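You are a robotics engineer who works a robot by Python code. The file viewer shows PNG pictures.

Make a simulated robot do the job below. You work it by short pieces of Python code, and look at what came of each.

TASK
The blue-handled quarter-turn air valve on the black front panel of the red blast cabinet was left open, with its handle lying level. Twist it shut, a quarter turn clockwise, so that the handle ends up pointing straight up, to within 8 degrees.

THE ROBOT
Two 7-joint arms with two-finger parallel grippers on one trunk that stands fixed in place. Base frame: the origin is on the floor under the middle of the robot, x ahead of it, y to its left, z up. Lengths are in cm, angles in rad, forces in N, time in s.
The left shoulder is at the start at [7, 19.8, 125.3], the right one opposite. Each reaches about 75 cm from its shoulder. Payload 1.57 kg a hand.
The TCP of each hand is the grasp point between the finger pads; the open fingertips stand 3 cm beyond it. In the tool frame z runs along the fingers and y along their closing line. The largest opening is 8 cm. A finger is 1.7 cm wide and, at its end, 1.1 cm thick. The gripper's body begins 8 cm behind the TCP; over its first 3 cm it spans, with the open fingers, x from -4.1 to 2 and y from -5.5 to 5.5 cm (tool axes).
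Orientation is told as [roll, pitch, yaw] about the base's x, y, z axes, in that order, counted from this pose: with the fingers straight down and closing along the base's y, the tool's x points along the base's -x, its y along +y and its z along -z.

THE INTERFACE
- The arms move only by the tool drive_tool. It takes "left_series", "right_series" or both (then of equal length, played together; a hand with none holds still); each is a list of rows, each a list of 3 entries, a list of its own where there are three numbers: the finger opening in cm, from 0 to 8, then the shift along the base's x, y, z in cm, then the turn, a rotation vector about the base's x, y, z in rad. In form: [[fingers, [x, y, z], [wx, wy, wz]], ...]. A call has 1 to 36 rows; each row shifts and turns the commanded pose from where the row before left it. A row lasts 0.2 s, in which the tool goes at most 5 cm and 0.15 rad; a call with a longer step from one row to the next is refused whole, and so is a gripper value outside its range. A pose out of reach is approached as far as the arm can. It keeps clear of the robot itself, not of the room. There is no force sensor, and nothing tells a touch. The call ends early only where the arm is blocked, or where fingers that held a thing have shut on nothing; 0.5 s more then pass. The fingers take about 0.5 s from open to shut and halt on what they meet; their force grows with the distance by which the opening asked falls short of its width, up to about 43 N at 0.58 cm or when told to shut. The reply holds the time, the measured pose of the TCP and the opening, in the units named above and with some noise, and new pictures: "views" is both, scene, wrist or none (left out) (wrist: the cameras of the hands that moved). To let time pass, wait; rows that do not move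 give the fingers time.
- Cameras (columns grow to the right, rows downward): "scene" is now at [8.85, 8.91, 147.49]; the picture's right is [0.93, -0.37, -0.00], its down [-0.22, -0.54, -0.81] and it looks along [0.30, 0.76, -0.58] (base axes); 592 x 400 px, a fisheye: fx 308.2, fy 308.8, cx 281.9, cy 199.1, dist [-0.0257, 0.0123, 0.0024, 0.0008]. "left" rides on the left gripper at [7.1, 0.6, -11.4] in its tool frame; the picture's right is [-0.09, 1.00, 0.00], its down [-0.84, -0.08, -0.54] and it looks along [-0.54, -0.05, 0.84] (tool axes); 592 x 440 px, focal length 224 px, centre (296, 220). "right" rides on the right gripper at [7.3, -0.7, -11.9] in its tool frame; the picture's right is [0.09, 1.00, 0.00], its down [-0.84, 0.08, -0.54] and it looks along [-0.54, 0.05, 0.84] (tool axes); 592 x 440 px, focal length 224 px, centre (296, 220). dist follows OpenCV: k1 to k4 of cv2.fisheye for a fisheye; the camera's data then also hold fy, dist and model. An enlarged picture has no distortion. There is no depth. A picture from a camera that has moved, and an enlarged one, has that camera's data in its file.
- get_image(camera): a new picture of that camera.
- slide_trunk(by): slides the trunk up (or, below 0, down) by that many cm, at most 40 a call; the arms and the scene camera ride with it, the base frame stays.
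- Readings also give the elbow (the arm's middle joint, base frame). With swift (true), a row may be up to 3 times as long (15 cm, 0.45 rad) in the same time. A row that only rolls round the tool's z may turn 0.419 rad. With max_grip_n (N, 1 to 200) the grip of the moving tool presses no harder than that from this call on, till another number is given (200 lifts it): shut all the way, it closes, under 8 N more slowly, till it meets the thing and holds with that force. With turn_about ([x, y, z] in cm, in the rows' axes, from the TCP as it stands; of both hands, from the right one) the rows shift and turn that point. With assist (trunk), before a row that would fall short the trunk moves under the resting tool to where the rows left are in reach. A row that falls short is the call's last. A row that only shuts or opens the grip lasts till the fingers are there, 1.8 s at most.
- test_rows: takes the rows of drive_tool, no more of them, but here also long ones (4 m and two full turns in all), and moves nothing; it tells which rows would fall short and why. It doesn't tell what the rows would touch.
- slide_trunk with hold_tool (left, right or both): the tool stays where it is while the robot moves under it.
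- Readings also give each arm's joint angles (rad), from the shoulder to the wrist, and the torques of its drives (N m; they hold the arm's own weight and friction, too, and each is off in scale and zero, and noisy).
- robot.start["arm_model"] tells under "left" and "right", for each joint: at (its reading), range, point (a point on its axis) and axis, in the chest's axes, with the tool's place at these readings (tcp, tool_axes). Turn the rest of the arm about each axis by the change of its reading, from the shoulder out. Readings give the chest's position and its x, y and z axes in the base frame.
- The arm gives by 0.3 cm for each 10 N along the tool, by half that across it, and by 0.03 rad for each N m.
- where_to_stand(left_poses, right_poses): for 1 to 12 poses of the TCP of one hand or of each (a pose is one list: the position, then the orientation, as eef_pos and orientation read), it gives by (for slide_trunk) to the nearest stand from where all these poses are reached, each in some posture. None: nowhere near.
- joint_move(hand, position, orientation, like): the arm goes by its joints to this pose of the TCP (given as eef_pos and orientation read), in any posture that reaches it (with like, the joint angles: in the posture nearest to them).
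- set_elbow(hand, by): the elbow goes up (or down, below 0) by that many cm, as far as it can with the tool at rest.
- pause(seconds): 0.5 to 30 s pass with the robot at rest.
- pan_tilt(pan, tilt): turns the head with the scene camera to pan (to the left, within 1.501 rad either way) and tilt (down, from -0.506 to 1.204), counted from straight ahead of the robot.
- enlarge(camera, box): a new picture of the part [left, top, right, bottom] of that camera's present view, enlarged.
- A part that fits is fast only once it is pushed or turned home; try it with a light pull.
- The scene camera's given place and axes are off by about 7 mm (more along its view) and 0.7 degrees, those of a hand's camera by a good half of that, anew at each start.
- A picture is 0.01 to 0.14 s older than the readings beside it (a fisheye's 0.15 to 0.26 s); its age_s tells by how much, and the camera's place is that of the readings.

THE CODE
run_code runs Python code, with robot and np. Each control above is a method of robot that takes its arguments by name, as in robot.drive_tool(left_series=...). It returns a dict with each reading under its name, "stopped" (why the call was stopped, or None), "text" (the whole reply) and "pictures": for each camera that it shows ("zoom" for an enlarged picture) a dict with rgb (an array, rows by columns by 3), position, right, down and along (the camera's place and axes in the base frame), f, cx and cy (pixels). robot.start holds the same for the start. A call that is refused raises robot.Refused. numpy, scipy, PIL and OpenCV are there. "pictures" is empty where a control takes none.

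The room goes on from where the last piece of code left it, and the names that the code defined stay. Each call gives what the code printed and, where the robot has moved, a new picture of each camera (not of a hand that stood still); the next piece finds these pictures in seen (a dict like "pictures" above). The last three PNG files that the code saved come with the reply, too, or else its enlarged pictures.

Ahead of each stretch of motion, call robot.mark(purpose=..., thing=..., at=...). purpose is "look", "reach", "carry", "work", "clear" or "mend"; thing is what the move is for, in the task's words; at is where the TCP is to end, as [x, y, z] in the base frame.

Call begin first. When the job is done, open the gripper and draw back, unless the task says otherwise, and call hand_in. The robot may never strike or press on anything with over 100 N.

Request:
begin()

```text
The code runs in /workdir/runs/start0.
clock: 0.0
left_eef_pos: [29.86, 45.03, 118.3]
left_orientation: [-0.001, 0.002, 0.001]
left_finger_gap: 7.99
left_joint angles: [1.655, -0.199, 1.121, 2.084, 1.255, 1.929, 1.182]
left_joint torques: [9.41, 0.56, -4.46, -1.96, 0.7, 0.0, -0.06]
left_elbow: [31.68, 17.08, 128.68]
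right_eef_pos: [38.98, 3.54, 111.86]
right_orientation: [-0.001, 0.0, -0.002]
right_finger_gap: 8.01
right_joint angles: [1.662, 0.272, -1.426, 1.478, -1.501, 1.745, -1.922]
right_joint torques: [15.69, 0.49, 6.57, -0.47, 0.78, 0.0, -0.07]
right_elbow: [31.84, -24.13, 127.92]
trunk travel left (down, up): [-82.6, 11.4]
chest position: [0.38, 0.19, 125.22]
chest axes: [[1.0, 0.0, -0.0027], [0.0, 1.0, -0.0009], [0.0027, 0.0009, 1.0]]
head pan, tilt: [1.196, 0.621]
at 0 s; pictures: scene, right, left
```

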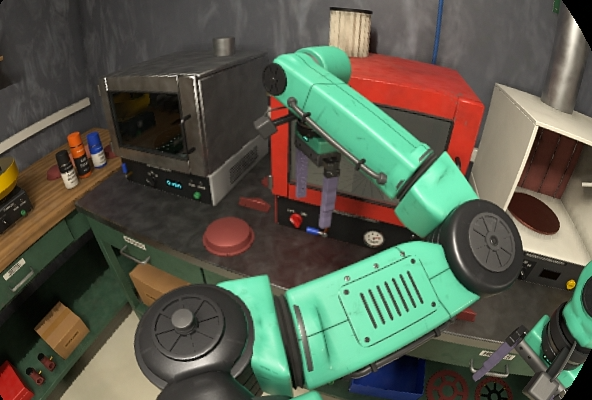

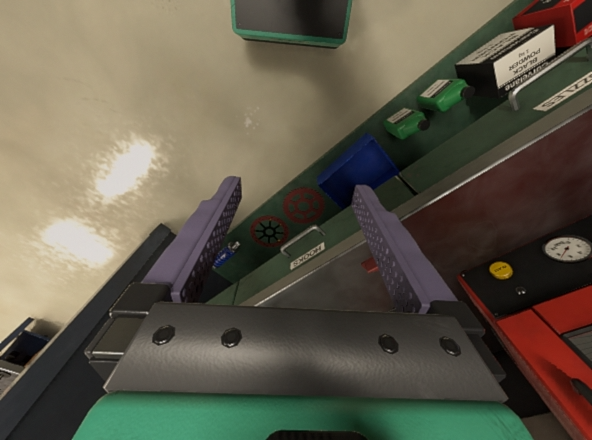

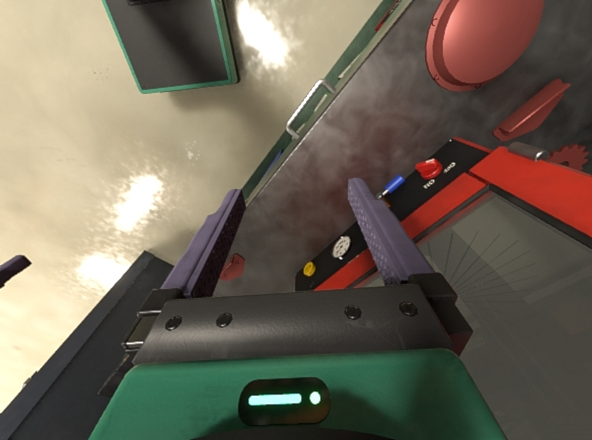

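```python
import numpy as np, cv2
from PIL import Image
print(robot.start.keys())
for k,v in robot.start['pictures'].items():
    print(k,{a:b for a,b in v.items() if a!='rgb'})
print(robot.start['arm_model'])
z1=robot.enlarge(camera='scene',box=[270,190,360,260])
z2=robot.enlarge(camera='left',box=[360,140,460,220])
z3=robot.enlarge(camera='left',box=[280,120,500,300])
for i,z in enumerate([z1,z2,z3]):
    p=z['pictures']['zoom'];print({a:b for a,b in p.items() if a!='rgb'},p['rgb'].shape)
    Image.fromarray(p['rgb']).save(f'z{i}.png')
```

```text
dict_keys(['stopped', 'text', 'clock', 'left_eef_pos', 'left_orientation', 'left_finger_gap', 'left_joint angles', 'left_joint torques', 'left_elbow', 'right_eef_pos', 'right_orientation', 'right_finger_gap', 'right_joint angles', 'right_joint torques', 'right_elbow', 'trunk travel left (down, up)', 'chest position', 'chest axes', 'head pan, tilt', 'pictures', 'arm_model'])
scene {'position': array([  8.85,   8.91, 147.49]), 'right': array([ 0.9305, -0.3664, -0.0022]), 'down': array([-0.2157, -0.5429, -0.8116]), 'along': array([ 0.2962,  0.7556, -0.5842]), 'f': 308.2, 'cx': 281.9, 'cy': 199.1, 'fy': 308.8, 'dist': array([-0.0257,  0.0123,  0.0024,  0.0008]), 'model': 'fisheye', 'age_s': 0.165}
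right {'position': array([ 31.58,   2.94, 123.83]), 'right': array([-9.170e-02,  9.958e-01, -3.000e-04]), 'down': array([0.8367, 0.0772, 0.5421]), 'along': array([ 0.5398,  0.0494, -0.8403]), 'f': 224.2, 'cx': 296.0, 'cy': 220.0, 'age_s': 0.025}
left {'position': array([ 22.72,  45.66, 129.7 ]), 'right': array([ 9.050e-02,  9.959e-01, -7.000e-04]), 'down': array([ 0.8376, -0.0758,  0.5409]), 'along': array([ 0.5386, -0.0496, -0.841 ]), 'f': 224.2, 'cx': 296.0, 'cy': 220.0, 'age_s': 0.03}
{'left': {'at': [1.65527, -0.19932, 1.1205, 2.08322, 1.25507, 1.92946, 1.18106], 'range': [[-1.15192, 2.96706], [-0.40143, 2.56563], [-2.56563, 2.56563], [0.03491, 2.51327], [-2.86234, 2.86234], [-2.00713, 2.00713], [-3.00197, 3.00197]], 'point': [[6.66, 13.24, 0.06], [6.66, 19.72, 0.07], [13.98, 18.24, 0.71], [31.45, 17.22, 3.45], [30.75, 25.85, 7.46], [29.13, 44.82, 14.28], [29.16, 44.82, 8.78]], 'axis': [[0.0, -1.0, -0.0009], [-0.0871, -0.0009, 0.9962], [-0.9765, 0.1981, -0.0852], [-0.1643, -0.4274, 0.889], [0.3571, -0.8659, -0.3503], [-0.9251, -0.3797, -0.0043], [-0.0042, -0.0009, 1.0]], 'slides': [False, False, False, False, False, False, False], 'tcp': [29.22, 44.84, -6.72], 'tool_axes': [[-1.0, 0.0002, -0.0042], [0.0002, 1.0, 0.0009], [0.0042, 0.0009, -1.0]]}, 'right': {'at': [1.66103, 0.27245, -1.42681, 1.47812, -1.50151, 1.74515, -1.92213], 'range': [[-1.15192, 2.96706], [-0.40143, 2.56563], [-2.56563, 2.56563], [0.03491, 2.51327], [-2.86234, 2.86234], [-2.00713, 2.00713], [-3.00197, 3.00197]], 'point': [[6.66, -13.47, 0.04], [6.66, -19.95, 0.03], [13.85, -21.97, 0.7], [31.32, -24.02, 2.72], [37.01, -16.58, 4.53], [38.2, 3.32, 7.92], [38.24, 3.32, 2.42]], 'axis': [[0.0, -1.0, -0.0009], [0.0927, 0.0009, -0.9957], [0.959, -0.2691, 0.089], [-0.1302, -0.1392, 0.9817], [0.3395, 0.924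, 0.176], [-0.9383, 0.3457, -0.005], [0.0055, 0.0007, -1.0]], 'slides': [False, False, False, False, False, False, False], 'tcp': [38.32, 3.33, -13.08], 'tool_axes': [[-1.0, 0.0016, -0.0055], [0.0016, 1.0, 0.0007], [0.0055, 0.0007, -1.0]]}}
{'position': array([  8.85,   8.91, 147.49]), 'right': array([ 0.9305, -0.3664, -0.0022]), 'down': array([-0.2157, -0.5429, -0.8116]), 'along': array([ 0.2962,  0.7556, -0.5842]), 'f': 1957.2, 'cx': 76.8, 'cy': 125.3, 'age_s': 0.165} (592, 592, 3)
{'position': array([ 22.72,  45.66, 129.7 ]), 'right': array([ 9.050e-02,  9.959e-01, -7.000e-04]), 'down': array([ 0.8376, -0.0758,  0.5409]), 'along': array([ 0.5386, -0.0496, -0.841 ]), 'f': 1232.9, 'cx': -331.0, 'cy': 440.0, 'age_s': 0.03} (440, 592, 3)
{'position': array([ 22.72,  45.66, 129.7 ]), 'right': array([ 9.050e-02,  9.959e-01, -7.000e-04]), 'down': array([ 0.8376, -0.0758,  0.5409]), 'along': array([ 0.5386, -0.0496, -0.841 ]), 'f': 548.0, 'cx': 66.2, 'cy': 244.4, 'age_s': 0.03} (440, 592, 3)
at 0 s; pictures: z0.png, z1.png, z2.png
```

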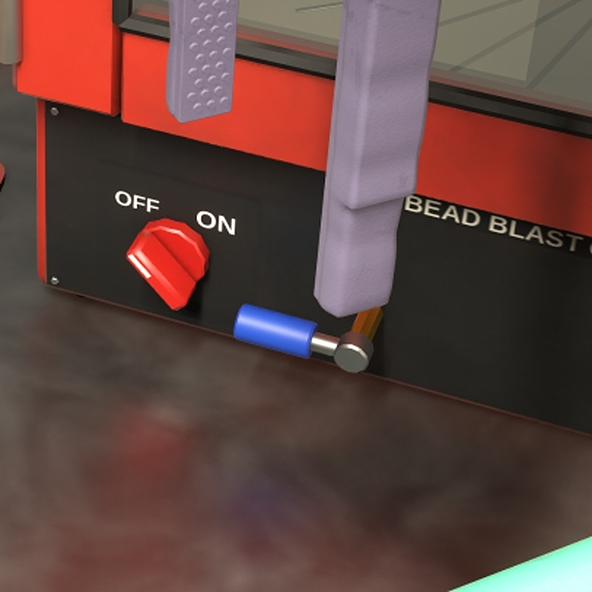

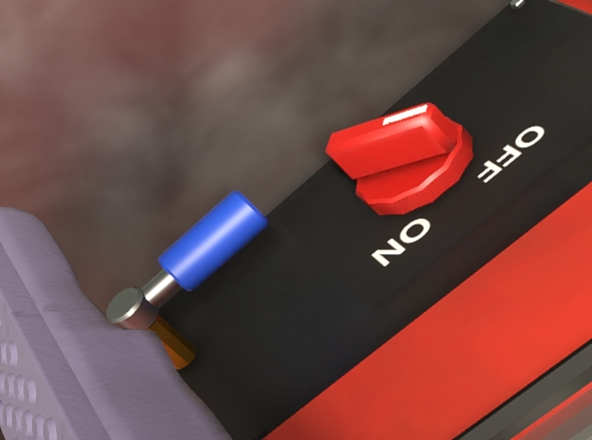

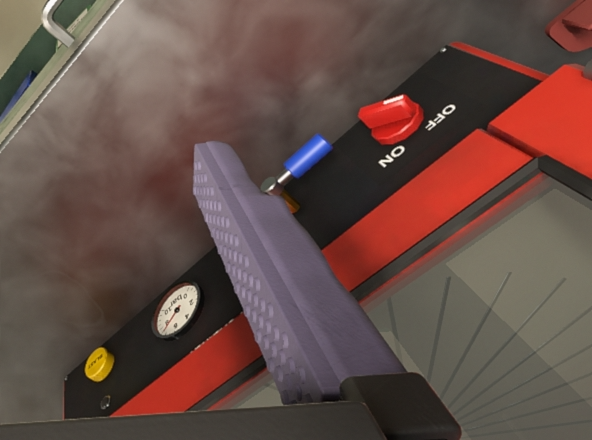

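```python
def ray(p,u,v):
    d=p['along']+p['right']*(u-p['cx'])/p['f']+p['down']*(v-p['cy'])/p.get('fy',p['f'])
    return np.array(p['position'],float),d/np.linalg.norm(d)
def tri(*rs):
    A=np.zeros((3,3));b=np.zeros(3)
    for o,d in rs:
        M=np.eye(3)-np.outer(d,d);A+=M;b+=M@o
    x=np.linalg.solve(A,b)
    return x,[round(float(np.linalg.norm(np.cross(x-o,d))),2) for o,d in rs]
def proj(p,X):
    d=np.array(X)-p['position'];z=d@p['along']
    return np.array([p['cx']+p['f']*(d@p['right'])/z,p['cy']+p['f']*(d@p['down'])/z])
P0,P1,P2=[z['pictures']['zoom'] for z in (z1,z2,z3)]
for n,a,b in [('hub',(351,357),(124,305)),('blueout',(241,320),(250,207)),('bluein',(312,341),(176,274)),('screw',(54,281),(517,3)),('ON',(216,222),(402,242)),('OFF',(137,202),(512,153))]:
    print(n,*tri(ray(P0,*a),ray(P1,*b)))
z4=robot.enlarge(camera='scene',box=[340,200,420,270])
z5=robot.enlarge(camera='right',box=[450,200,592,330])
z6=robot.enlarge(camera='left',box=[285,220,375,300])
for i,z in enumerate([z4,z5,z6]):
    p=z['pictures']['zoom']
    Image.fromarray(p['rgb']).save(f'z{i}.png')
P3,P4,P5=[z['pictures']['zoom'] for z in (z4,z5,z6)]
```

```text
hub [40.21875432 57.99414428 95.52119265] [0.65, 0.65]
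blueout [37.13001635 61.26251157 95.74473868] [0.75, 0.75]
bluein [39.34296344 59.51206463 95.3788018 ] [0.68, 0.68]
screw [32.72875436 69.85093756 92.22504912] [1.02, 1.02]
ON [37.24185777 64.17331164 98.58464779] [0.75, 0.75]
OFF [34.96400872 66.65660969 98.39188369] [0.83, 0.83]
at 0 s; pictures: z0.png, z1.png, z2.png
```

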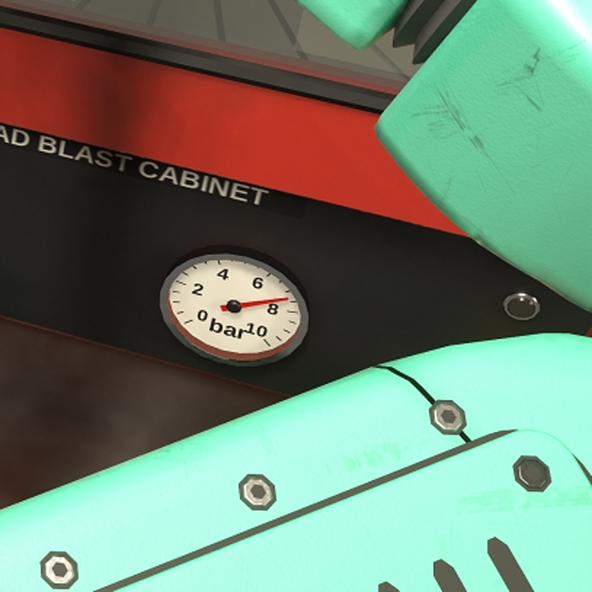

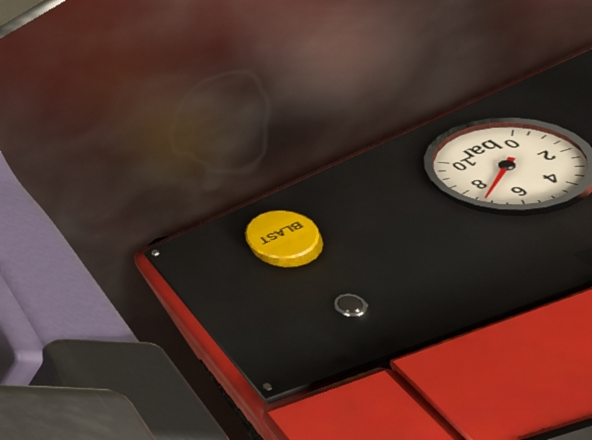

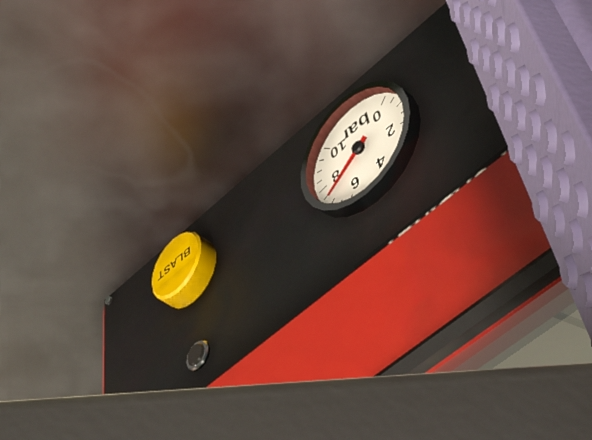

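```python
print('gauge',*tri(ray(P3,234,306),ray(P4,506,165),ray(P5,358,148)))
print('gauge RL',*tri(ray(P4,506,165),ray(P5,358,148)))
print('gauge SL',*tri(ray(P3,234,306),ray(P5,358,148)))
print('lamp',*tri(ray(P3,521,305),ray(P4,350,305),ray(P5,197,355)))
print('lamp RL',*tri(ray(P4,350,305),ray(P5,197,355)))
print('blast',*tri(ray(P4,281,234),ray(P5,175,263)))
print('screw',*tri(ray(P4,155,253),ray(P5,108,299)))
# horizontal lines direction
def hdir(p,a,b):
    n=np.cross(ray(p,*a)[1],ray(p,*b)[1]); d=np.cross(n,[0,0,1]); d/=np.linalg.norm(d)
    if d[0]<0:d=-d
    return d,np.degrees(np.arctan2(d[1],d[0]))
print(hdir(P1,(263,439),(591,184)))
print(hdir(P2,(112,415),(478,129)))
print(hdir(P2,(66,377),(447,43)))
print(hdir(P4,(150,245),(591,50)))
print(hdir(P0,(48,290),(591,436)))
print(hdir(P0,(124,122),(591,231)))
print(hdir(P0,(241,320),(340,347)))
print(hdir(P1,(250,207),(150,297)))
```

```text
gauge [52.39418828 52.44354582 93.94286025] [0.72, 0.36, 0.54]
gauge RL [52.7039174  52.17782034 93.90526113] [0.25, 0.25]
gauge SL [51.11711754 51.85950604 95.52168627] [0.42, 0.42]
lamp [59.61528577 45.88422129 97.2141468 ] [0.65, 0.39, 0.34]
lamp RL [59.93690404 45.64044025 97.14068674] [0.09, 0.09]
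blast [59.33492993 45.01919779 92.7164517 ] [0.13, 0.13]
screw [64.10755997 41.80748171 89.9237811 ] [0.12, 0.12]
(array([ 0.71216766, -0.70200942,  0.        ]), np.float64(-44.58844282609915))
(array([ 0.71475673, -0.69937316,  0.        ]), np.float64(-44.37673406180868))
(array([ 0.71692696, -0.69714829,  0.        ]), np.float64(-44.1986562478376))
(array([ 0.70412102, -0.71007999,  0.        ]), np.float64(-45.241423840753264))
(array([ 0.72039661, -0.69356234, -0.        ]), np.float64(-43.91276471655806))
(array([ 0.72387426, -0.68993192, -0.        ]), np.float64(-43.62472028045964))
(array([ 0.71331156, -0.70084707, -0.        ]), np.float64(-44.49500433826931))
(array([ 0.72414346, -0.68964937, -0.        ]), np.float64(-43.60235996379067))
at 0 s; pictures: none, as the robot has not moved
```

```python
from scipy.optimize import least_squares
from scipy.spatial.transform import Rotation as Rot
obs={'hub':[('s',P0,351,357),('l',P1,124,305)],
'blueout':[('s',P0,241,320),('l',P1,250,207)],
'bluein':[('s',P0,312,341),('l',P1,176,274)],
'screwL':[('s',P0,54,281),('l',P1,517,3)],
'ON':[('s',P0,216,222),('l',P1,402,242)],
'OFF':[('s',P0,137,202),('l',P1,512,153)],
'gauge':[('s',P3,234,306),('r',P4,506,165),('l',P5,358,148)],
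'lamp':[('s',P3,521,305),('r',P4,350,305),('l',P5,197,355)],
'blast':[('r',P4,281,234),('l',P5,175,263)],
'screwR':[('r',P4,155,253),('l',P5,108,299)]}
names=list(obs)
X0=np.array([tri(*[ray(p,u,v) for c,p,u,v in obs[k]])[0] for k in names])
def adj(p,e):
    R=Rot.from_rotvec(e[3:]).as_matrix();q=dict(p)
    q['position']=p['position']+e[:3]
    for k in('right','down','along'):q[k]=R@p[k]
    return q
def res(x):
    E=dict(zip('slr',x[:18].reshape(3,6)));X=dict(zip(names,x[20:].reshape(-1,3)));th,d=x[18:20]
    r=[]
    for c,s in zip('slr',(1,.55,.55)):
        r+=list(E[c][:3]/(.5*s))+list(E[c][3:]/(.009*s))
    for k in names:
        for c,p,u,v in obs[k]:
            r+=list((proj(adj(p,E[c]),X[k])-[u,v])/1.5)
    n=np.array([np.cos(th),np.sin(th),0])
    for k,o in(('screwL',.1),('screwR',.1),('ON',0),('OFF',0),('lamp',.3)): r.append((X[k]@n+o-d)/.1)
    r+=[(X['screwL'][2]-X['screwR'][2])/.03,(X['ON'][2]-X['OFF'][2])/.05,(th-np.radians(45.5))/.01]
    return r
s=least_squares(res,np.r_[np.zeros(18),.79,74,X0.ravel()])
print(s.cost,s.x[:18].reshape(3,6).round(3),np.degrees(s.x[18]),s.x[19])
th=s.x[18];n=np.array([np.cos(th),np.sin(th),0]);rr=np.array([n[1],-n[0],0])
for k,X in zip(names,s.x[20:].reshape(-1,3)):print(k,X.round(2),round(X@rr,2),round(X@n,2))
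za=robot.enlarge(camera='scene',box=[170,130,430,330])
zb=robot.enlarge(camera='left',box=[200,0,592,300])
zc=robot.enlarge(camera='scene',box=[235,30,435,240])
for i,z in enumerate([za,zb,zc]):
    Image.fromarray(z['pictures']['zoom']['rgb']).save(f'z{i}.png')
L0=robot.start['pictures']['left']
def onz(p,u,v,z):
    o,d=ray(p,u,v);return o+d*(z-o[2])/d[2]
for uv in[(250,203),(412,3),(430,70),(465,90),(495,135),(235,265)]:
    X=onz(L0,*uv,88.5);print(uv,X.round(1),X@rr,X@n)
```

```text
7.676574241957404 [[ 0.477  0.133 -0.481 -0.007 -0.007 -0.01 ]
 [-0.387  0.02   0.305  0.     0.002  0.003]
 [ 0.242 -0.06  -0.159 -0.002 -0.    -0.006]] 45.69758461172405 75.39053943084829
hub [42.13 59.27 92.68] -11.25 71.85
blueout [38.91 62.87 92.76] -16.06 72.17
bluein [41.26 60.97 92.41] -13.05 72.45
screwL [34.17 71.87 89.22] -25.74 75.3
ON [39.53 66.74 94.88] -18.33 75.37
OFF [36.93 69.3  94.87] -21.97 75.39
gauge [53.4  52.53 93.12] 1.53 74.89
lamp [60.63 45.8  96.54] 11.4 75.12
blast [60.02 45.17 92.03] 11.41 74.25
screwR [64.85 41.9  89.22] 17.15 75.28
(250, 203) [44.  34.1 88.5] 7.731046899616869 55.14433619929674
(412, 3) [15.9 61.9 88.5] -31.862285508970835 55.441067637347665
(430, 70) [23.8 66.1 88.5] -29.100764355477207 63.93081467546509
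(465, 90) [27.  72.2 88.5] -31.098760238235222 70.58100278163651
(495, 135) [34.6 79.6 88.5] -30.87007670853611 81.1448295404983
(235, 265) [61.1 26.8 88.5] 25.03030802656031 61.830280762240335
at 0 s; pictures: z0.png, z1.png, z2.png
```

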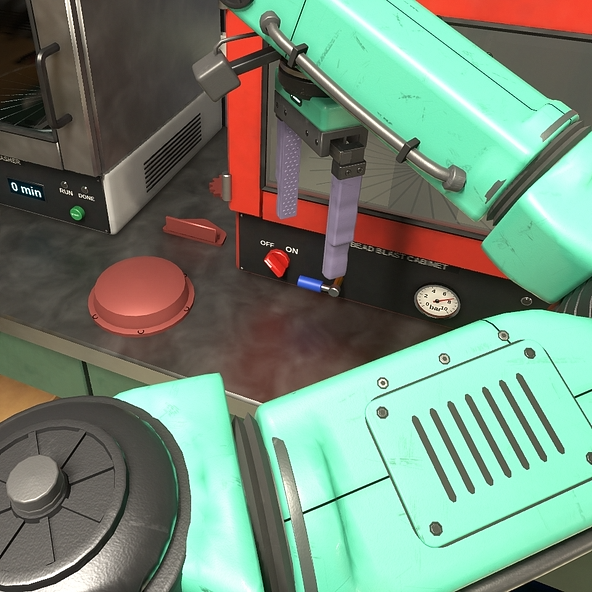

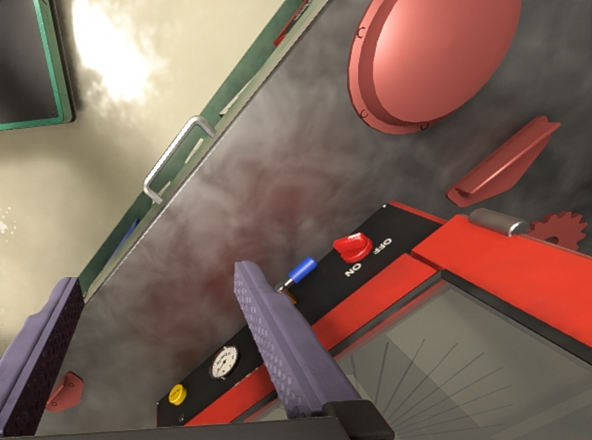

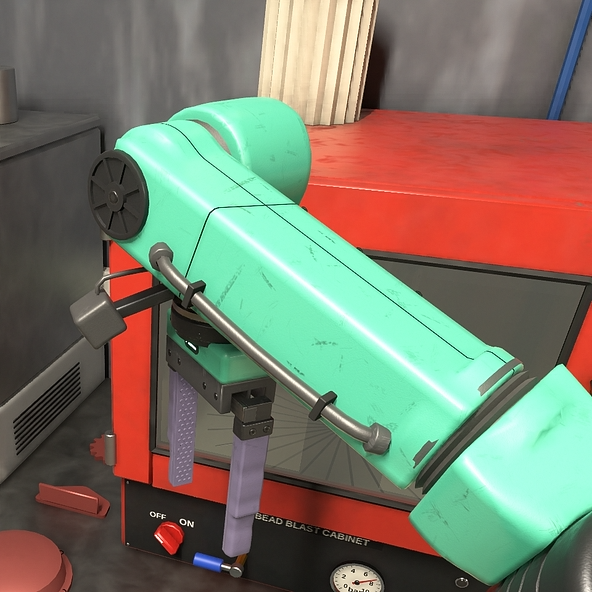

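```python
up=np.array([0,0,1.])
th=np.radians(45.6);n=np.array([np.cos(th),np.sin(th),0]);rr=np.array([n[1],-n[0],0])
R00=np.diag([-1.,1,-1])
def Rof(o): return Rot.from_euler('xyz',o).as_matrix()@R00
def oof(R): return Rot.from_matrix(R@R00.T).as_euler('xyz')
def W(r_,n_,z_): return rr*r_+n*n_+up*z_
def Rg(p):
    z=n*np.cos(p)-up*np.sin(p);x=-rr;return np.c_[x,np.cross(z,x),z]
def ease(N,ramp=3):
    w=np.array([min(1,(i+.7)/ramp,(N-i-.3)/ramp) for i in range(N)]);return w/w.sum()
def seg(p0,R0,p1,R1,g0,g1,N,ramp=3):
    w=ease(N,ramp);rv=Rot.from_matrix(R1@R0.T).as_rotvec();c=np.cumsum(w)
    return [[float(np.clip(g0+(g1-g0)*c[i],0,8)),((np.array(p1)-p0)*w[i]).tolist(),(rv*w[i]).tolist()] for i in range(N)]
def arc(p,hub,ang,g,N):
    rows=[];p=np.array(p,float)
    for w in ease(N):
        rv=n*ang*w;q=hub+Rot.from_rotvec(rv).apply(p-hub);rows.append([g,(q-p).tolist(),rv.tolist()]);p=q
    return rows
RG=Rg(np.radians(20));hub=W(-11.25,72.1,93.0);hc=W(-14.5,72.1,93.0)
pg=hc-1.4*RG[:,2];pp=hc-8*RG[:,2]
p0=np.array(robot.start['left_eef_pos']);R0=Rof(robot.start['left_orientation'])
rowsA=seg(p0,R0,pp,RG,8,4,14)
rows=rowsA+seg(pp,RG,pg,RG,4,4,4)+arc(pg,hub,np.pi/2,4,16)
print(pp,pg,oof(RG))
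print(robot.test_rows(left_series=rows)['text'])
```

```text
[34.82612517 56.287521   95.73616115] [39.16541713 60.71866005 93.4788282 ] [ 1.22173048  0.         -0.77492619]
left hand would fall short: row 9, 10, 11, 12, 13, 14 (row 9: the arm would meet the robot's body; short by 2.3 cm and 0.122 rad; another posture of the arm reaches the last pose; with assist the robot looks for a place from which the rows are in reach)
at 0 s; pictures: scene
```

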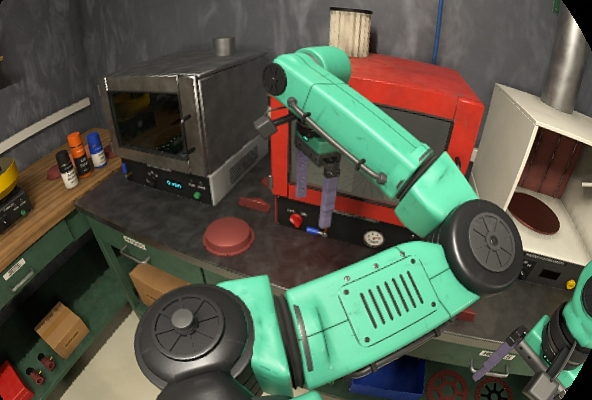

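```python
M=robot.start['arm_model']['left']
ch=np.array(robot.start['chest position']);CA=np.array(robot.start['chest axes']).T
lo,hi=np.array(M['range']).T
def fk(q,dz=0):
    R=np.eye(3);t=np.zeros(3);pts=[]
    for i in range(7):
        p=np.array(M['point'][i]);a=np.array(M['axis'][i]);pts.append(R@p+t)
        Ri=Rot.from_rotvec(a*(q[i]-M['at'][i])).as_matrix()
        t=t+R@(p-Ri@p);R=R@Ri
    c=ch+[0,0,dz]
    return c+CA@(R@np.array(M['tcp'])+t),CA@R@np.array(M['tool_axes']).T,[c+CA@p for p in pts]
q0=np.array(robot.start['left_joint angles'])
def ik(p,R,qs,dz=0,w=.02):
    def f(q):
        a,b,_=fk(q,dz);return np.r_[(a-p)/10,Rot.from_matrix(b@R.T).as_rotvec()*3,w*(q-qs)]
    s=least_squares(f,np.clip(qs,lo+1e-3,hi-1e-3),bounds=(lo,hi));return s.x,np.linalg.norm(s.fun[:6])
np.set_printoptions(precision=2,suppress=True,linewidth=160)
def sim(rows,p,R,q,dz=0):
    for i,r in enumerate(rows):
        p=p+r[1];R=Rot.from_rotvec(r[2]).as_matrix()@R;q,e=ik(p,R,q,dz);P=fk(q,dz)[2]
        print(i+1,q,round(e,3),P[3],P[5])
    return q
sim(rows,p0,R0,q0)
for deg in(20,25,30,35):
    RG=Rg(np.radians(deg));pg=hc-1.4*RG[:,2];pp=hc-8*RG[:,2]
    rows=seg(p0,R0,pp,RG,8,4,14)+seg(pp,RG,pg,RG,4,4,4)+arc(pg,hub,np.pi/2,4,16)
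    print(deg,robot.test_rows(left_series=rows)['text'])
RG=Rg(np.radians(20));pg=hc-1.4*RG[:,2];pp=hc-8*RG[:,2]
Q=Rot.from_rotvec(n*np.pi/2).as_matrix()
print(robot.where_to_stand(left_poses=[list(pp)+list(oof(RG)),list(pg)+list(oof(RG)),list(hub+Q@(pg-hub))+list(oof(Q@RG))])['text'])
```

```text
1 [ 1.64 -0.21  1.13  2.1   1.29  1.9   1.18] 0.0 [ 31.86  17.1  128.14] [ 29.8   44.78 138.83]
2 [ 1.61 -0.24  1.15  2.15  1.36  1.84  1.15] 0.0 [ 31.85  16.37 127.25] [ 29.51  44.15 137.64]
3 [ 1.55 -0.29  1.19  2.23  1.49  1.75  1.1 ] 0.0 [ 31.74  15.24 125.76] [ 28.99  43.2  135.58]
4 [ 1.49 -0.34  1.26  2.32  1.66  1.64  1.04] 0.0 [ 31.46  14.06 124.02] [ 28.31  42.25 133.05]
5 [ 1.42 -0.38  1.34  2.38  1.86  1.54  0.97] 0.0 [ 31.03  13.03 122.15] [ 27.55  41.43 130.29]
6 [ 1.26 -0.4   1.39  2.42  2.12  1.51  0.92] 0.0 [ 30.12  12.66 118.4 ] [ 26.72  40.77 127.3 ]
7 [ 1.06 -0.4   1.42  2.43  2.42  1.49  0.91] 0.0 [ 28.24  12.67 113.82] [ 25.85  40.31 124.1 ]
8 [ 0.86 -0.4   1.45  2.4   2.71  1.42  0.92] 0.0 [ 25.56  12.68 109.85] [ 24.95  40.06 120.71]
9 [ 0.87 -0.4   1.56  2.33  2.86  1.29  0.8 ] 0.113 [ 25.48  12.7  109.75] [ 24.6   40.88 118.  ]
10 [ 1.52 -0.33  2.06  2.28  2.86  1.01  0.14] 0.344 [ 31.37  14.04 122.79] [ 24.63  41.94 116.55]
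11 [ 2.91  0.98  2.27  2.19  2.86  0.97 -1.8 ] 0.542 [ 11.59  41.88 136.61] [ 17.53  43.93 107.91]
12 [ 2.97  1.19  2.3   2.1   2.86  1.08 -2.05] 0.316 [ 10.13  43.87 132.22] [ 19.05  42.83 104.25]
13 [ 2.97  1.27  2.33  2.05  2.86  1.11 -2.15] 0.145 [  9.87  44.37 130.32] [ 20.11  42.5  102.85]
14 [ 2.97  1.3   2.35  2.03  2.86  1.12 -2.19] 0.07 [  9.78  44.51 129.67] [ 20.52  42.44 102.41]
15 [ 2.97  1.32  2.36  1.99  2.86  1.09 -2.21] 0.068 [  9.72  44.61 129.09] [ 21.18  43.07 102.09]
16 [ 2.97  1.39  2.41  1.88  2.86  1.01 -2.26] 0.059 [  9.54  44.82 127.54] [ 22.8   44.6  101.33]
17 [ 2.97  1.46  2.47  1.76  2.86  0.93 -2.32] 0.045 [  9.34  44.94 125.79] [ 24.44  46.11 100.62]
18 [ 2.97  1.5   2.5   1.71  2.86  0.89 -2.36] 0.038 [  9.25  44.95 124.99] [ 25.13  46.73 100.34]
19 [ 2.97  1.5   2.51  1.71  2.86  0.9  -2.39] 0.058 [  9.24  44.95 124.88] [ 25.16  46.64 100.26]
20 [ 2.97  1.52  2.51  1.71  2.86  0.92 -2.46] 0.104 [  9.19  44.95 124.57] [ 25.29  46.39 100.04]
21 [ 2.97  1.55  2.53  1.71  2.86  0.96 -2.6 ] 0.166 [  9.11  44.93 123.92] [25.63 45.89 99.65]
22 [ 2.96  1.59  2.57  1.7   2.86  1.01 -2.76] 0.218 [  8.98  44.87 122.94] [26.26 45.2  99.18]
23 [ 2.97  1.6   2.57  1.71  2.86  1.06 -2.88] 0.257 [  8.95  44.85 122.73] [26.3  44.59 99.03]
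24 [ 2.97  1.6   2.57  1.73  2.86  1.12 -3.  ] 0.292 [  8.93  44.84 122.63] [26.28 43.99 98.94]
25 [ 2.92  1.54  2.57  1.76  2.86  1.14 -3.  ] 0.417 [  9.14  44.93 124.  ] [25.36 44.34 99.52]
26 [ 2.86  1.46  2.57  1.81  2.86  1.17 -3.  ] 0.589 [  9.59  44.92 125.7 ] [ 24.08  44.64 100.15]
27 [ 2.79  1.39  2.57  1.84  2.86  1.19 -3.  ] 0.768 [ 10.29  44.75 127.36] [ 22.88  45.01 100.82]
28 [ 2.72  1.31  2.57  1.88  2.86  1.22 -3.  ] 0.946 [ 11.26  44.42 128.93] [ 21.79  45.46 101.53]
29 [ 2.64  1.22  2.57  1.9   2.86  1.25 -3.  ] 1.119 [ 12.49  43.92 130.35] [ 20.82  45.98 102.26]
30 [ 2.56  1.14  2.57  1.92  2.86  1.27 -3.  ] 1.284 [ 13.96  43.25 131.54] [ 19.99  46.58 102.99]
31 [ 2.47  1.06  2.57  1.92  2.86  1.29 -3.  ] 1.441 [ 15.65  42.42 132.4 ] [ 19.35  47.27 103.67]
32 [ 2.39  0.99  2.57  1.92  2.86  1.31 -3.  ] 1.576 [ 17.3   41.58 132.83] [ 18.94  47.98 104.21]
33 [ 2.34  0.94  2.57  1.91  2.86  1.33 -3.  ] 1.657 [ 18.37  41.01 132.91] [ 18.78  48.47 104.5 ]
34 [ 2.31  0.92  2.57  1.9   2.86  1.33 -3.  ] 1.689 [ 18.8   40.77 132.9 ] [ 18.74  48.68 104.61]
20 left hand would fall short: row 9, 10, 11, 12, 13, 14 (row 9: the arm would meet the robot's body; short by 2.3 cm and 0.122 rad; another posture of the arm reaches the last pose; with assist the robot looks for a place from which the rows are in reach)
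25 left hand would fall short: row 9, 10, 11, 12, 13, 14 (row 9: the arm would meet the robot's body; short by 0.4 cm and 0.017 rad; another posture of the arm reaches the last pose; with assist the robot looks for a place from which the rows are in reach)
30 left hand would fall short: row 11, 12, 13, 14, 25, 26, 27, 28, 29, 30, 31, 32 (row 11: joint 5 at its end (1 is at the shoulder); short by 1.9 cm and 0.105 rad; another posture of the arm reaches the last pose; with assist the robot looks for a place from which the rows are in reach)
35 left hand would fall short: row 12, 13, 14, 20, 26, 27, 28, 29, 30, 31, 32, 33 (row 12: joint 5 at its end (1 is at the shoulder); short by 1.9 cm and 0.105 rad; another posture of the arm reaches the last pose; with assist the robot looks for a place from which the rows are in reach)
solution.py:74: UserWarning: Gimbal lock detected. Setting third angle to zero since it is not possible to uniquely determine all angles.
by: 0.0
at 0 s; pictures: scene
```

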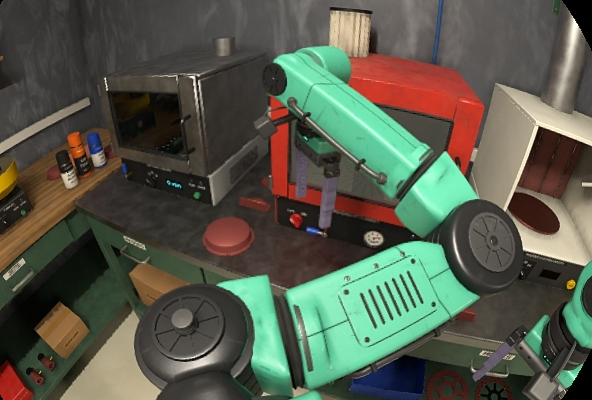

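```python
import time
rng=np.random.default_rng(0)
def track(q,RG,dz=0):
    pg=hc-1.4*RG[:,2];qs=[q];es=[]
    for a in np.linspace(0,np.pi/2,5):
        Q=Rot.from_rotvec(n*a).as_matrix();q,e=ik(hub+Q@(pg-hub),Q@RG,q,dz);qs.append(q);es.append(e)
    qs=np.array(qs);return qs,max(es),np.minimum(qs-lo,hi-qs).min()
t0=time.time()
for deg in (20,):
  RG=Rg(np.radians(deg));pp=hc-8*RG[:,2]
  for dz in(0,):
    out=[]
    for k in range(80):
        q,e=ik(pp,RG,rng.uniform(lo,hi),dz,w=.002)
        if e<.003:
            qs,e,m=track(q,RG,dz);out.append((np.linalg.norm(q-q0),q,qs[-1],e,m,fk(q,dz)[2][3]))
    out.sort(key=lambda o:o[0])
    for o in out[:30]:print(deg,dz,round(o[0],2),o[1],o[2],round(o[3],3),round(o[4],2),o[5])
print(time.time()-t0)
```

```text
20 0 3.83 [ 1.38 -0.08  2.07  2.02  0.17 -1.18  2.88] [ 0.53 -0.35  1.16  1.61  0.51  0.09  2.02] 0.0 0.03 [ 31.47  20.23 119.31]
20 0 3.92 [ 1.89  0.5   2.38  1.96 -0.12 -1.28  2.18] [ 1.39 -0.09  2.31  1.69  1.05 -0.93  0.63] 0.0 0.12 [ 27.67  33.5  129.95]
20 0 3.93 [ 1.93  0.56  2.39  1.95 -0.16 -1.28  2.12] [ 1.43 -0.04  2.37  1.69  1.01 -0.98  0.59] 0.0 0.09 [ 26.67  34.72 130.52]
20 0 4.11 [ 2.69  1.23  2.23  1.88 -0.5  -1.13  1.41] [ 2.97  2.01  2.57  1.45 -0.67 -1.35 -0.81] 0.182 0.0 [ 11.3   44.21 130.13]
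20 0 4.15 [-0.48  0.14  0.55  1.9  -0.42 -0.45 -0.73] [-0.15  0.42  0.2   1.28 -1.39 -0.88 -1.14] 0.0 0.54 [ -2.24  24.86 102.41]
20 0 4.15 [-0.54  0.2   0.52  1.88 -0.49 -0.46 -0.58] [-0.17  0.5   0.11  1.28 -1.3  -0.94 -1.12] 0.0 0.61 [ -3.23  26.34 103.22]
20 0 4.15 [ 2.97  1.31  2.03  1.87 -0.55 -1.09  1.31] [ 2.97  2.01  2.57  1.45 -0.67 -1.35 -0.81] 0.182 0.0 [  8.96  44.68 129.11]
20 0 4.15 [ 2.97  1.31  2.03  1.87 -0.55 -1.09  1.31] [ 2.97  2.01  2.57  1.45 -0.67 -1.35 -0.81] 0.182 0.0 [  8.96  44.68 129.11]
20 0 4.15 [ 2.97  1.31  2.03  1.87 -0.55 -1.09  1.31] [ 2.97  2.01  2.57  1.45 -0.67 -1.35 -0.81] 0.182 0.0 [  8.96  44.68 129.11]
20 0 4.15 [ 2.97  1.31  2.03  1.87 -0.55 -1.09  1.31] [ 2.97  2.01  2.57  1.45 -0.67 -1.35 -0.81] 0.182 0.0 [  8.96  44.68 129.11]
20 0 4.17 [ 0.33 -0.35  1.51  1.83 -2.38  0.73  0.31] [ 0.22 -0.18  1.09  1.43 -2.86 -0.22 -0.55] 0.0 0.0 [ 15.15  13.96 102.21]
20 0 4.18 [ 0.57 -0.37  1.72  1.84 -2.41  0.83  0.1 ] [ 0.22 -0.18  1.09  1.43 -2.86 -0.22 -0.55] 0.0 0.0 [ 19.76  13.41 104.56]
20 0 4.18 [-0.64  0.34  0.47  1.86 -0.62 -0.48 -0.28] [-0.18  0.65 -0.05  1.29 -1.13 -1.06 -1.07] 0.0 0.51 [ -4.84  29.46 105.25]
20 0 4.2 [ 0.71 -0.36  1.84  1.84 -2.44  0.89 -0.02] [ 0.21 -0.17  1.06  1.41 -2.76 -0.24 -0.63] 0.0 0.04 [ 22.26  13.54 106.28]
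20 0 4.21 [-0.31 -0.03  0.66  1.95 -0.19 -0.48 -1.2 ] [-0.07  0.21  0.45  1.27 -1.67 -0.68 -1.15] 0.0 0.37 [  1.38  20.78 100.77]
20 0 4.24 [ 0.81 -0.35  1.94  1.85 -2.47  0.94 -0.11] [ 0.19 -0.15  1.03  1.39 -2.67 -0.26 -0.7 ] 0.0 0.06 [ 24.07  13.88 107.76]
20 0 4.3 [-0.06 -0.21  1.18  1.84 -2.41  0.56  0.75] [ 0.22 -0.18  1.09  1.43 -2.86 -0.22 -0.55] 0.0 0.0 [  6.64  17.31 100.24]
20 0 4.31 [-0.16 -0.16  0.77  1.98 -0.01 -0.53 -1.55] [-0.02  0.12  0.58  1.28 -1.84 -0.58 -1.12] 0.001 0.2 [  4.94  17.93 100.27]
20 0 4.33 [-0.83  0.6   0.4   1.84 -0.74 -0.58  0.15] [-0.16  0.87 -0.32  1.32 -0.9  -1.22 -0.97] 0.0 0.32 [ -6.03  34.92 109.88]
20 0 4.39 [-0.06 -0.22  0.85  2.    0.07 -0.58 -1.74] [ 1.09 -0.26  2.    1.28 -1.38  0.63 -3.  ] 0.004 0.0 [  7.25  16.48 100.34]
20 0 4.46 [ 0.01 -0.26  0.92  2.01  0.12 -0.61 -1.88] [ 1.09 -0.26  2.    1.28 -1.38  0.63 -3.  ] 0.004 0.0 [  9.07  15.53 100.57]
20 0 4.47 [ 1.23 -0.18  2.3   1.87 -2.61  1.11 -0.49] [ 1.17 -0.21  2.12  1.27 -1.5   0.7  -2.99] 0.001 0.01 [ 29.93  17.51 115.13]
20 0 4.5 [-1.01  0.83  0.38  1.83 -0.77 -0.69  0.45] [-0.11  0.99 -0.5   1.34 -0.77 -1.3  -0.89] 0.0 0.14 [ -5.22  39.04 114.48]
20 0 4.58 [-1.09  0.92  0.39  1.83 -0.76 -0.74  0.56] [-0.08  1.02 -0.56  1.35 -0.73 -1.32 -0.87] 0.0 0.06 [ -4.4   40.5  116.45]
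20 0 4.63 [-1.15  0.98  0.4   1.83 -0.75 -0.77  0.63] [-0.07  1.03 -0.59  1.35 -0.71 -1.33 -0.86] 0.0 0.0 [ -3.79  41.28 117.62]
20 0 4.82 [ 1.56  0.1   2.57  1.91 -2.79  1.23 -0.86] [ 1.32 -0.09  2.38  1.28 -1.74  0.87 -3.  ] 0.0 0.0 [ 31.75  23.79 122.65]
20 0 4.82 [ 1.56  0.1   2.57  1.91 -2.79  1.23 -0.86] [ 1.32 -0.09  2.38  1.28 -1.74  0.87 -3.  ] 0.0 0.0 [ 31.75  23.79 122.65]
20 0 4.9 [-0.52  0.19  0.88  1.91 -2.81  0.46  1.76] [ 0.22 -0.18  1.09  1.43 -2.86 -0.22 -0.55] 0.001 0.0 [ -3.52  26.66 103.45]
20 0 4.98 [-0.56  0.23  0.86  1.92 -2.86  0.46  1.87] [ 0.22 -0.18  1.09  1.43 -2.86 -0.22 -0.55] 0.001 0.0 [ -4.13  27.65 104.09]
20 0 4.98 [-0.56  0.23  0.86  1.92 -2.86  0.46  1.87] [ 0.22 -0.18  1.09  1.43 -2.86 -0.22 -0.55] 0.001 0.0 [ -4.13  27.65 104.09]
12.725318193435669
at 0 s; pictures: none, as the robot has not moved
```

```python
for dz in(-10,-15,-20,-25):
  for deg in(20,25,30):
    RG=Rg(np.radians(deg));o=-up*dz;pg=hc-1.4*RG[:,2]+o;pp=hc-7*RG[:,2]+o
    rows=seg(p0,R0,pp,RG,8,4,14)+seg(pp,RG,pg,RG,4,4,4)+arc(pg,hub+o,np.radians(95),4,16)
    print(dz,deg,robot.test_rows(left_series=rows)['text'])
dz=-20;RG=Rg(np.radians(25));o=-up*dz;pg=hc-1.4*RG[:,2]+o;pp=hc-7*RG[:,2]+o
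rows=seg(p0,R0,pp,RG,8,4,14)+seg(pp,RG,pg,RG,4,4,4)+arc(pg,hub+o,np.radians(95),4,16)
sim(rows,p0,R0,q0)
```

```text
-10 20 left hand would fall short: row 11, 12, 13, 14, 23, 24, 25, 26, 27, 28, 29, 30, 31, 32, 33 (row 11: joint 2, 5 at its end (1 is at the shoulder); short by 1.5 cm and 0.122 rad; another posture of the arm reaches the last pose; with assist the robot looks for a place from which the rows are in reach)
-10 25 left hand would fall short: row 11, 12, 13, 14, 24, 25, 26, 27, 28, 29, 30, 31, 32, 33 (row 11: joint 5 at its end (1 is at the shoulder); short by 0.5 cm and 0.035 rad; another posture of the arm reaches the last pose; with assist the robot looks for a place from which the rows are in reach)
-10 30 left hand would fall short: row 12, 13, 16, 21, 26, 27, 28, 29, 30, 31, 32, 33 (row 12: joint 5 at its end (1 is at the shoulder); short by 0.4 cm and 0.035 rad; another posture of the arm reaches the last pose; with assist the robot looks for a place from which the rows are in reach)
-15 20 left hand would fall short: row 11, 12, 13, 24 (row 11: joint 2, 5 at its end (1 is at the shoulder); short by 0.4 cm and 0.035 rad; another posture of the arm reaches the last pose; with assist the robot looks for a place from which the rows are in reach)
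-15 25 left hand would fall short: row 12, 13, 16, 18, 20, 21, 25 (row 12: joint 5 at its end (1 is at the shoulder); short by 0.4 cm and 0.035 rad; another posture of the arm reaches the last pose; with assist the robot looks for a place from which the rows are in reach)
-15 30 left hand would fall short: row 18, 21, 22, 23, 24, 25, 30 (row 18: joint 5 at its end (1 is at the shoulder); short by 0.5 cm and 0.0 rad; another posture of the arm reaches the last pose; with assist the robot looks for a place from which the rows are in reach)
-20 20 left hand would fall short: row 12, 13, 16, 18, 20, 21, 25 (row 12: joint 5 at its end (1 is at the shoulder); short by 0.3 cm and 0.035 rad; another posture of the arm reaches the last pose; with assist the robot looks for a place from which the rows are in reach)
-20 25 left hand would fall short: row 18, 20, 21, 22, 23, 24, 25 (row 18: joint 5 at its end (1 is at the shoulder); short by 0.8 cm and 0.0 rad; another posture of the arm reaches the last pose; with assist the robot looks for a place from which the rows are in reach)
-20 30 every row is in reach
-25 20 left hand would fall short: row 21, 22, 23, 24, 25 (row 21: joint 5 at its end (1 is at the shoulder); short by 0.2 cm and 0.07 rad; another posture of the arm reaches the last pose; with assist the robot looks for a place from which the rows are in reach)
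-25 25 every row is in reach
-25 30 every row is in reach
1 [ 1.65 -0.21  1.12  2.08  1.28  1.91  1.18] 0.0 [ 31.85  17.23 128.37] [ 29.83  44.84 139.25]
2 [ 1.63 -0.22  1.12  2.11  1.32  1.87  1.15] 0.0 [ 31.83  16.79 128.04] [ 29.62  44.33 139.07]
3 [ 1.61 -0.25  1.13  2.16  1.4   1.8   1.1 ] 0.0 [ 31.8   16.12 127.45] [ 29.22  43.57 138.64]
4 [ 1.58 -0.28  1.14  2.22  1.5   1.73  1.04] 0.0 [ 31.74  15.44 126.73] [ 28.69  42.83 137.97]
5 [ 1.55 -0.3   1.16  2.27  1.61  1.65  0.97] 0.0 [ 31.66  14.84 125.93] [ 28.07  42.2  137.08]
6 [ 1.52 -0.33  1.19  2.32  1.74  1.58  0.9 ] 0.0 [ 31.56  14.36 125.05] [ 27.38  41.71 136.  ]
7 [ 1.49 -0.34  1.24  2.36  1.89  1.52  0.81] 0.0 [ 31.46  14.05 124.09] [ 26.64  41.39 134.73]
8 [ 1.45 -0.35  1.29  2.39  2.06  1.47  0.72] 0.0 [ 31.36  13.94 123.03] [ 25.87  41.26 133.29]
9 [ 1.41 -0.34  1.36  2.41  2.24  1.43  0.63] 0.0 [ 31.26  14.06 121.85] [ 25.08  41.33 131.7 ]
10 [ 1.36 -0.33  1.42  2.41  2.44  1.4   0.53] 0.0 [ 31.13  14.43 120.55] [ 24.29  41.61 129.98]
11 [ 1.31 -0.31  1.5   2.39  2.64  1.37  0.43] 0.0 [ 30.95  15.03 119.17] [ 23.53  42.12 128.14]
12 [ 1.27 -0.28  1.56  2.36  2.83  1.36  0.34] 0.0 [ 30.73  15.76 117.91] [ 22.87  42.78 126.41]
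13 [ 1.51 -0.29  1.74  2.34  2.86  1.26  0.06] 0.001 [ 31.71  15.48 123.27] [ 22.48  43.29 125.3 ]
14 [ 1.72 -0.27  1.88  2.34  2.86  1.18 -0.15] 0.001 [ 31.7   15.88 128.04] [ 22.33  43.53 124.83]
15 [ 1.76 -0.24  1.91  2.31  2.86  1.15 -0.19] 0.0 [ 31.66  16.39 128.95] [ 22.84  44.05 124.48]
16 [ 1.85 -0.18  1.99  2.23  2.86  1.06 -0.3 ] 0.001 [ 31.39  17.91 131.19] [ 24.1   45.34 123.65]
17 [ 1.97 -0.1   2.07  2.14  2.86  0.96 -0.43] 0.007 [ 30.73  19.88 133.67] [ 25.35  46.66 122.87]
18 [ 1.98 -0.07  2.09  2.1   2.86  0.94 -0.46] 0.012 [ 30.62  20.57 133.97] [ 25.87  47.22 122.57]
19 [ 1.95 -0.09  2.07  2.1   2.86  0.94 -0.44] 0.023 [ 30.89  20.06 133.21] [ 26.06  47.09 122.76]
20 [ 1.84 -0.15  2.    2.11  2.86  0.94 -0.38] 0.044 [ 31.52  18.8  130.9 ] [ 26.58  46.7  123.16]
21 [ 1.66 -0.22  1.87  2.11  2.86  0.94 -0.27] 0.068 [ 31.98  17.08 126.67] [ 27.49  45.95 123.62]
22 [ 1.43 -0.27  1.71  2.11  2.86  0.94 -0.13] 0.076 [ 31.56  15.85 121.46] [ 28.55  44.98 123.77]
23 [ 1.2  -0.29  1.53  2.12  2.86  0.94  0.  ] 0.066 [ 30.12  15.52 116.29] [ 29.51  43.98 123.53]
24 [ 0.97 -0.26  1.37  2.12  2.86  0.94  0.12] 0.038 [ 27.89  16.04 111.74] [ 30.26  43.08 122.98]
25 [ 0.89 -0.27  1.32  2.13  2.86  0.89  0.09] 0.0 [ 26.77  15.87 110.19] [ 30.81  42.32 122.31]
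26 [ 0.84 -0.28  1.28  2.13  2.83  0.82  0.05] 0.0 [ 26.04  15.48 109.39] [ 31.61  41.54 121.79]
27 [ 0.79 -0.29  1.23  2.13  2.8   0.76  0.01] 0.0 [ 25.27  15.17 108.59] [ 32.36  40.8  121.13]
28 [ 0.74 -0.3   1.2   2.12  2.77  0.7  -0.02] 0.0 [ 24.46  14.94 107.81] [ 33.05  40.13 120.35]
29 [ 0.69 -0.31  1.16  2.12  2.73  0.63 -0.06] 0.0 [ 23.62  14.79 107.05] [ 33.66  39.53 119.46]
30 [ 0.64 -0.31  1.12  2.11  2.7   0.57 -0.09] 0.0 [ 22.76  14.73 106.32] [ 34.18  39.02 118.46]
31 [ 0.6  -0.31  1.09  2.1   2.66  0.51 -0.13] 0.0 [ 21.89  14.75 105.63] [ 34.62  38.59 117.39]
32 [ 0.55 -0.3   1.06  2.09  2.63  0.46 -0.16] 0.0 [ 21.1   14.83 105.03] [ 34.93  38.29 116.36]
33 [ 0.53 -0.3   1.05  2.08  2.61  0.42 -0.18] 0.0 [ 20.6   14.92 104.67] [ 35.08  38.14 115.69]
34 [ 0.52 -0.29  1.04  2.08  2.6   0.41 -0.18] 0.0 [ 20.4   14.96 104.53] [ 35.13  38.09 115.41]
at 0 s; pictures: scene
```

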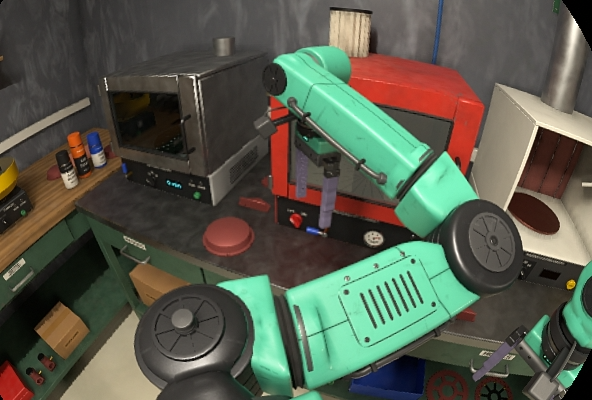

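```python
RG=Rg(np.radians(22));pp=hc-9*RG[:,2]+up*1.0
def loc(X):return np.array([X@rr,X@n,X[2]])
for seed in([-0.48,0.14,0.55,1.9,-0.42,-0.45,-0.73],[-0.64,0.34,0.47,1.86,-0.62,-0.48,-0.28],[-0.83,0.6,0.4,1.84,-0.74,-0.58,0.15]):
    q,e=ik(pp,RG,np.array(seed));print(q,e)
    for t in np.linspace(0,1,11):
        a,b,P=fk(q0+(q-q0)*t);u=(pp-p0)/np.linalg.norm(pp-p0)
        print(round(t,1),loc(a),loc(a+3*b[:,2]),round(np.linalg.norm(np.cross(a-p0,u)),1),P[3],loc(P[5]))
    print(track(q,RG))
```

```text
[-0.55  0.19  0.54  2.   -0.33 -0.56 -0.74] 8.136122855908764e-05
0.0 [-10.39  52.85 118.35] [-10.39  52.85 115.35] 0.3 [ 31.84  17.42 128.56] [-10.42  52.83 139.36]
0.1 [-19.28  50.91 116.76] [-20.66  50.43 114.14] 9.3 [ 32.05  18.32 123.18] [ -9.65  54.24 135.12]
0.2 [-26.32  49.09 119.97] [-28.74  48.25 118.41] 16.7 [ 31.07  19.21 117.87] [ -9.38  54.98 130.9 ]
0.3 [-29.6   49.02 126.17] [-32.47  48.14 126.07] 20.7 [ 28.94  20.09 112.9 ] [ -9.52  55.12 126.87]
0.4 [-28.47  51.47 132.45] [-31.12  51.   133.79] 21.0 [ 25.77  20.97 108.51] [ -9.94  54.74 123.12]
0.5 [-23.71  56.1  135.89] [-25.59  56.41 138.21] 19.2 [ 21.72  21.84 104.93] [-10.54  53.92 119.68]
0.6 [-17.26  61.62 134.55] [-18.12  62.89 137.13] 17.4 [ 16.99  22.69 102.33] [-11.21  52.73 116.51]
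0.7 [-11.55  66.29 128.15] [-11.5   68.45 130.23] 16.4 [ 11.82  23.54 100.83] [-11.91  51.21 113.54]
0.8 [ -8.67  68.58 118.08] [ -8.1   71.33 119.14] 14.0 [  6.47  24.37 100.51] [-12.65  49.33 110.69]
0.9 [ -9.72  67.68 106.9 ] [ -9.18  70.63 106.76] 8.6 [  1.21  25.2  101.37] [-13.48  47.05 107.92]
1.0 [-14.5   63.76  97.37] [-14.5   66.54  96.25] 0.0 [ -3.7   26.01 103.35] [-14.5   44.28 105.22]
(array([[-0.55,  0.19,  0.54,  2.  , -0.33, -0.56, -0.74],
       [-0.29,  0.31,  0.52,  1.6 , -0.34, -0.43, -0.75],
       [-0.26,  0.32,  0.45,  1.58, -0.64, -0.58, -0.83],
       [-0.23,  0.37,  0.35,  1.51, -0.9 , -0.72, -0.91],
       [-0.19,  0.42,  0.23,  1.41, -1.12, -0.85, -1.02],
       [-0.13,  0.48,  0.12,  1.26, -1.31, -0.97, -1.14]]), np.float64(0.00016635987160580523), np.float64(0.5087636699933915))
[-0.73  0.4   0.48  1.97 -0.49 -0.58 -0.31] 0.00010679801181415606
0.0 [-10.39  52.85 118.35] [-10.39  52.85 115.35] 0.3 [ 31.84  17.42 128.56] [-10.42  52.83 139.36]
0.1 [-20.21  50.42 116.86] [-21.64  49.86 114.28] 10.3 [ 32.04  18.85 122.74] [-10.16  54.33 134.88]
0.2 [-27.68  48.04 120.95] [-30.15  47.04 119.57] 18.4 [ 30.8   20.27 117.04] [-10.41  55.05 130.64]
0.3 [-30.58  47.76 128.36] [-33.38  46.7  128.58] 22.1 [ 28.22  21.68 111.81] [-10.98  55.12 126.8 ]
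0.4 [-28.31  50.48 135.47] [-30.69  49.88 137.2 ] 21.5 [ 24.45  23.07 107.38] [-11.65  54.7  123.41]
0.5 [-22.13  55.71 138.83] [-23.54  55.97 141.47] 18.9 [ 19.75  24.44 104.03] [-12.25  53.92 120.39]
0.6 [-14.64  61.78 136.47] [-14.92  63.06 139.17] 17.3 [ 14.42  25.79 101.94] [-12.7   52.85 117.57]
0.7 [ -8.75  66.66 128.6 ] [ -8.15  68.84 130.58] 16.8 [  8.82  27.11 101.22] [-12.99  51.47 114.74]
0.8 [ -6.61  68.8  117.41] [ -5.66  71.52 118.22] 14.5 [  3.3   28.4  101.88] [-13.25  49.7  111.75]
0.9 [ -8.83  67.64 106.05] [ -8.14  70.54 105.7 ] 8.7 [ -1.8   29.67 103.83] [-13.67  47.36 108.54]
1.0 [-14.5   63.76  97.37] [-14.5   66.54  96.25] 0.0 [ -6.17  30.89 106.89] [-14.5   44.28 105.23]
(array([[-0.73,  0.4 ,  0.48,  1.97, -0.49, -0.58, -0.31],
       [-0.43,  0.5 ,  0.4 ,  1.56, -0.52, -0.44, -0.31],
       [-0.42,  0.58,  0.29,  1.58, -0.64, -0.68, -0.48],
       [-0.35,  0.64,  0.16,  1.54, -0.76, -0.88, -0.67],
       [-0.26,  0.68,  0.01,  1.43, -0.9 , -1.04, -0.88],
       [-0.15,  0.69, -0.13,  1.28, -1.06, -1.14, -1.07]]), np.float64(0.0001892462062426632), np.float64(0.41882040999040326))
[-0.93  0.64  0.45  1.95 -0.6  -0.64  0.09] 0.00011034109065591902
0.0 [-10.39  52.85 118.35] [-10.39  52.85 115.35] 0.3 [ 31.84  17.42 128.56] [-10.42  52.83 139.36]
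0.1 [-21.25  49.95 116.89] [-22.74  49.31 114.37] 11.4 [ 32.    19.44 122.26] [-10.79  54.41 134.55]
0.2 [-29.2   47.02 121.93] [-31.7   45.87 120.74] 20.1 [ 30.43  21.45 116.14] [-11.68  55.05 130.28]
0.3 [-31.61  46.61 130.59] [-34.31  45.41 131.15] 23.6 [ 27.26  23.44 110.72] [-12.75  55.   126.73]
0.4 [-28.05  49.77 138.41] [-30.1   49.1  140.49] 22.0 [ 22.77  25.4  106.42] [-13.68  54.52 123.85]
0.5 [-20.42  55.72 141.37] [-21.3   56.   144.23] 18.7 [ 17.38  27.31 103.56] [-14.22  53.79 121.4 ]
0.6 [-12.09  62.34 137.64] [-11.77  63.69 140.3 ] 17.6 [ 11.55  29.16 102.31] [-14.3   52.9  119.01]
0.7 [ -6.39  67.31 128.18] [ -5.3   69.53 129.87] 17.5 [  5.78  30.95 102.7 ] [-14.03  51.75 116.31]
0.8 [ -5.25  69.12 116.08] [ -4.05  71.83 116.51] 14.8 [  0.53  32.67 104.58] [-13.7   50.13 113.06]
0.9 [ -8.55  67.63 104.97] [ -7.81  70.47 104.35] 8.5 [ -3.8   34.29 107.7 ] [-13.72  47.73 109.26]
1.0 [-14.5   63.76  97.37] [-14.5   66.54  96.25] 0.0 [ -6.93  35.83 111.69] [-14.5   44.28 105.23]
(array([[-0.93,  0.64,  0.45,  1.95, -0.6 , -0.64,  0.09],
       [-0.59,  0.74,  0.29,  1.54, -0.64, -0.5 ,  0.13],
       [-0.57,  0.86,  0.15,  1.59, -0.58, -0.79, -0.15],
       [-0.44,  0.93, -0.03,  1.56, -0.61, -1.02, -0.44],
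       [-0.27,  0.92, -0.22,  1.46, -0.71, -1.18, -0.72],
       [-0.11,  0.88, -0.38,  1.31, -0.85, -1.27, -0.97]]), np.float64(0.00022329321157374776), np.float64(0.22243513591173936))
at 0 s; pictures: none, as the robot has not moved
```

```python
for dz in(-26,-29,-32):
  for deg in(22,25):
   for dh in (-1,1):
    RG=Rg(np.radians(deg));o=-up*dz;pp=hc-8*RG[:,2]+o;o=o+up*dh;pg=hc-1.4*RG[:,2]+o
    Q=Rot.from_rotvec(n*np.radians(95)).as_matrix();pe=hub+o+Q@(pg-hub-o)
    rows=seg(p0,R0,pp,RG,8,4,12)+seg(pp,RG,pg,RG,4,4,4)+arc(pg,hub+o,np.radians(95),4,16)+seg(pe,RG,pe-8*(Q@RG)[:,2],RG,4,4,4)
    print(dz,deg,dh,robot.test_rows(left_series=rows)['text'])
```

```text
-26 22 -1 every row is in reach
-26 22 1 every row is in reach
-26 25 -1 every row is in reach
-26 25 1 every row is in reach
-29 22 -1 every row is in reach
-29 22 1 every row is in reach
-29 25 -1 every row is in reach
-29 25 1 every row is in reach
-32 22 -1 every row is in reach
-32 22 1 every row is in reach
-32 25 -1 every row is in reach
-32 25 1 every row is in reach
at 0 s; pictures: scene
```

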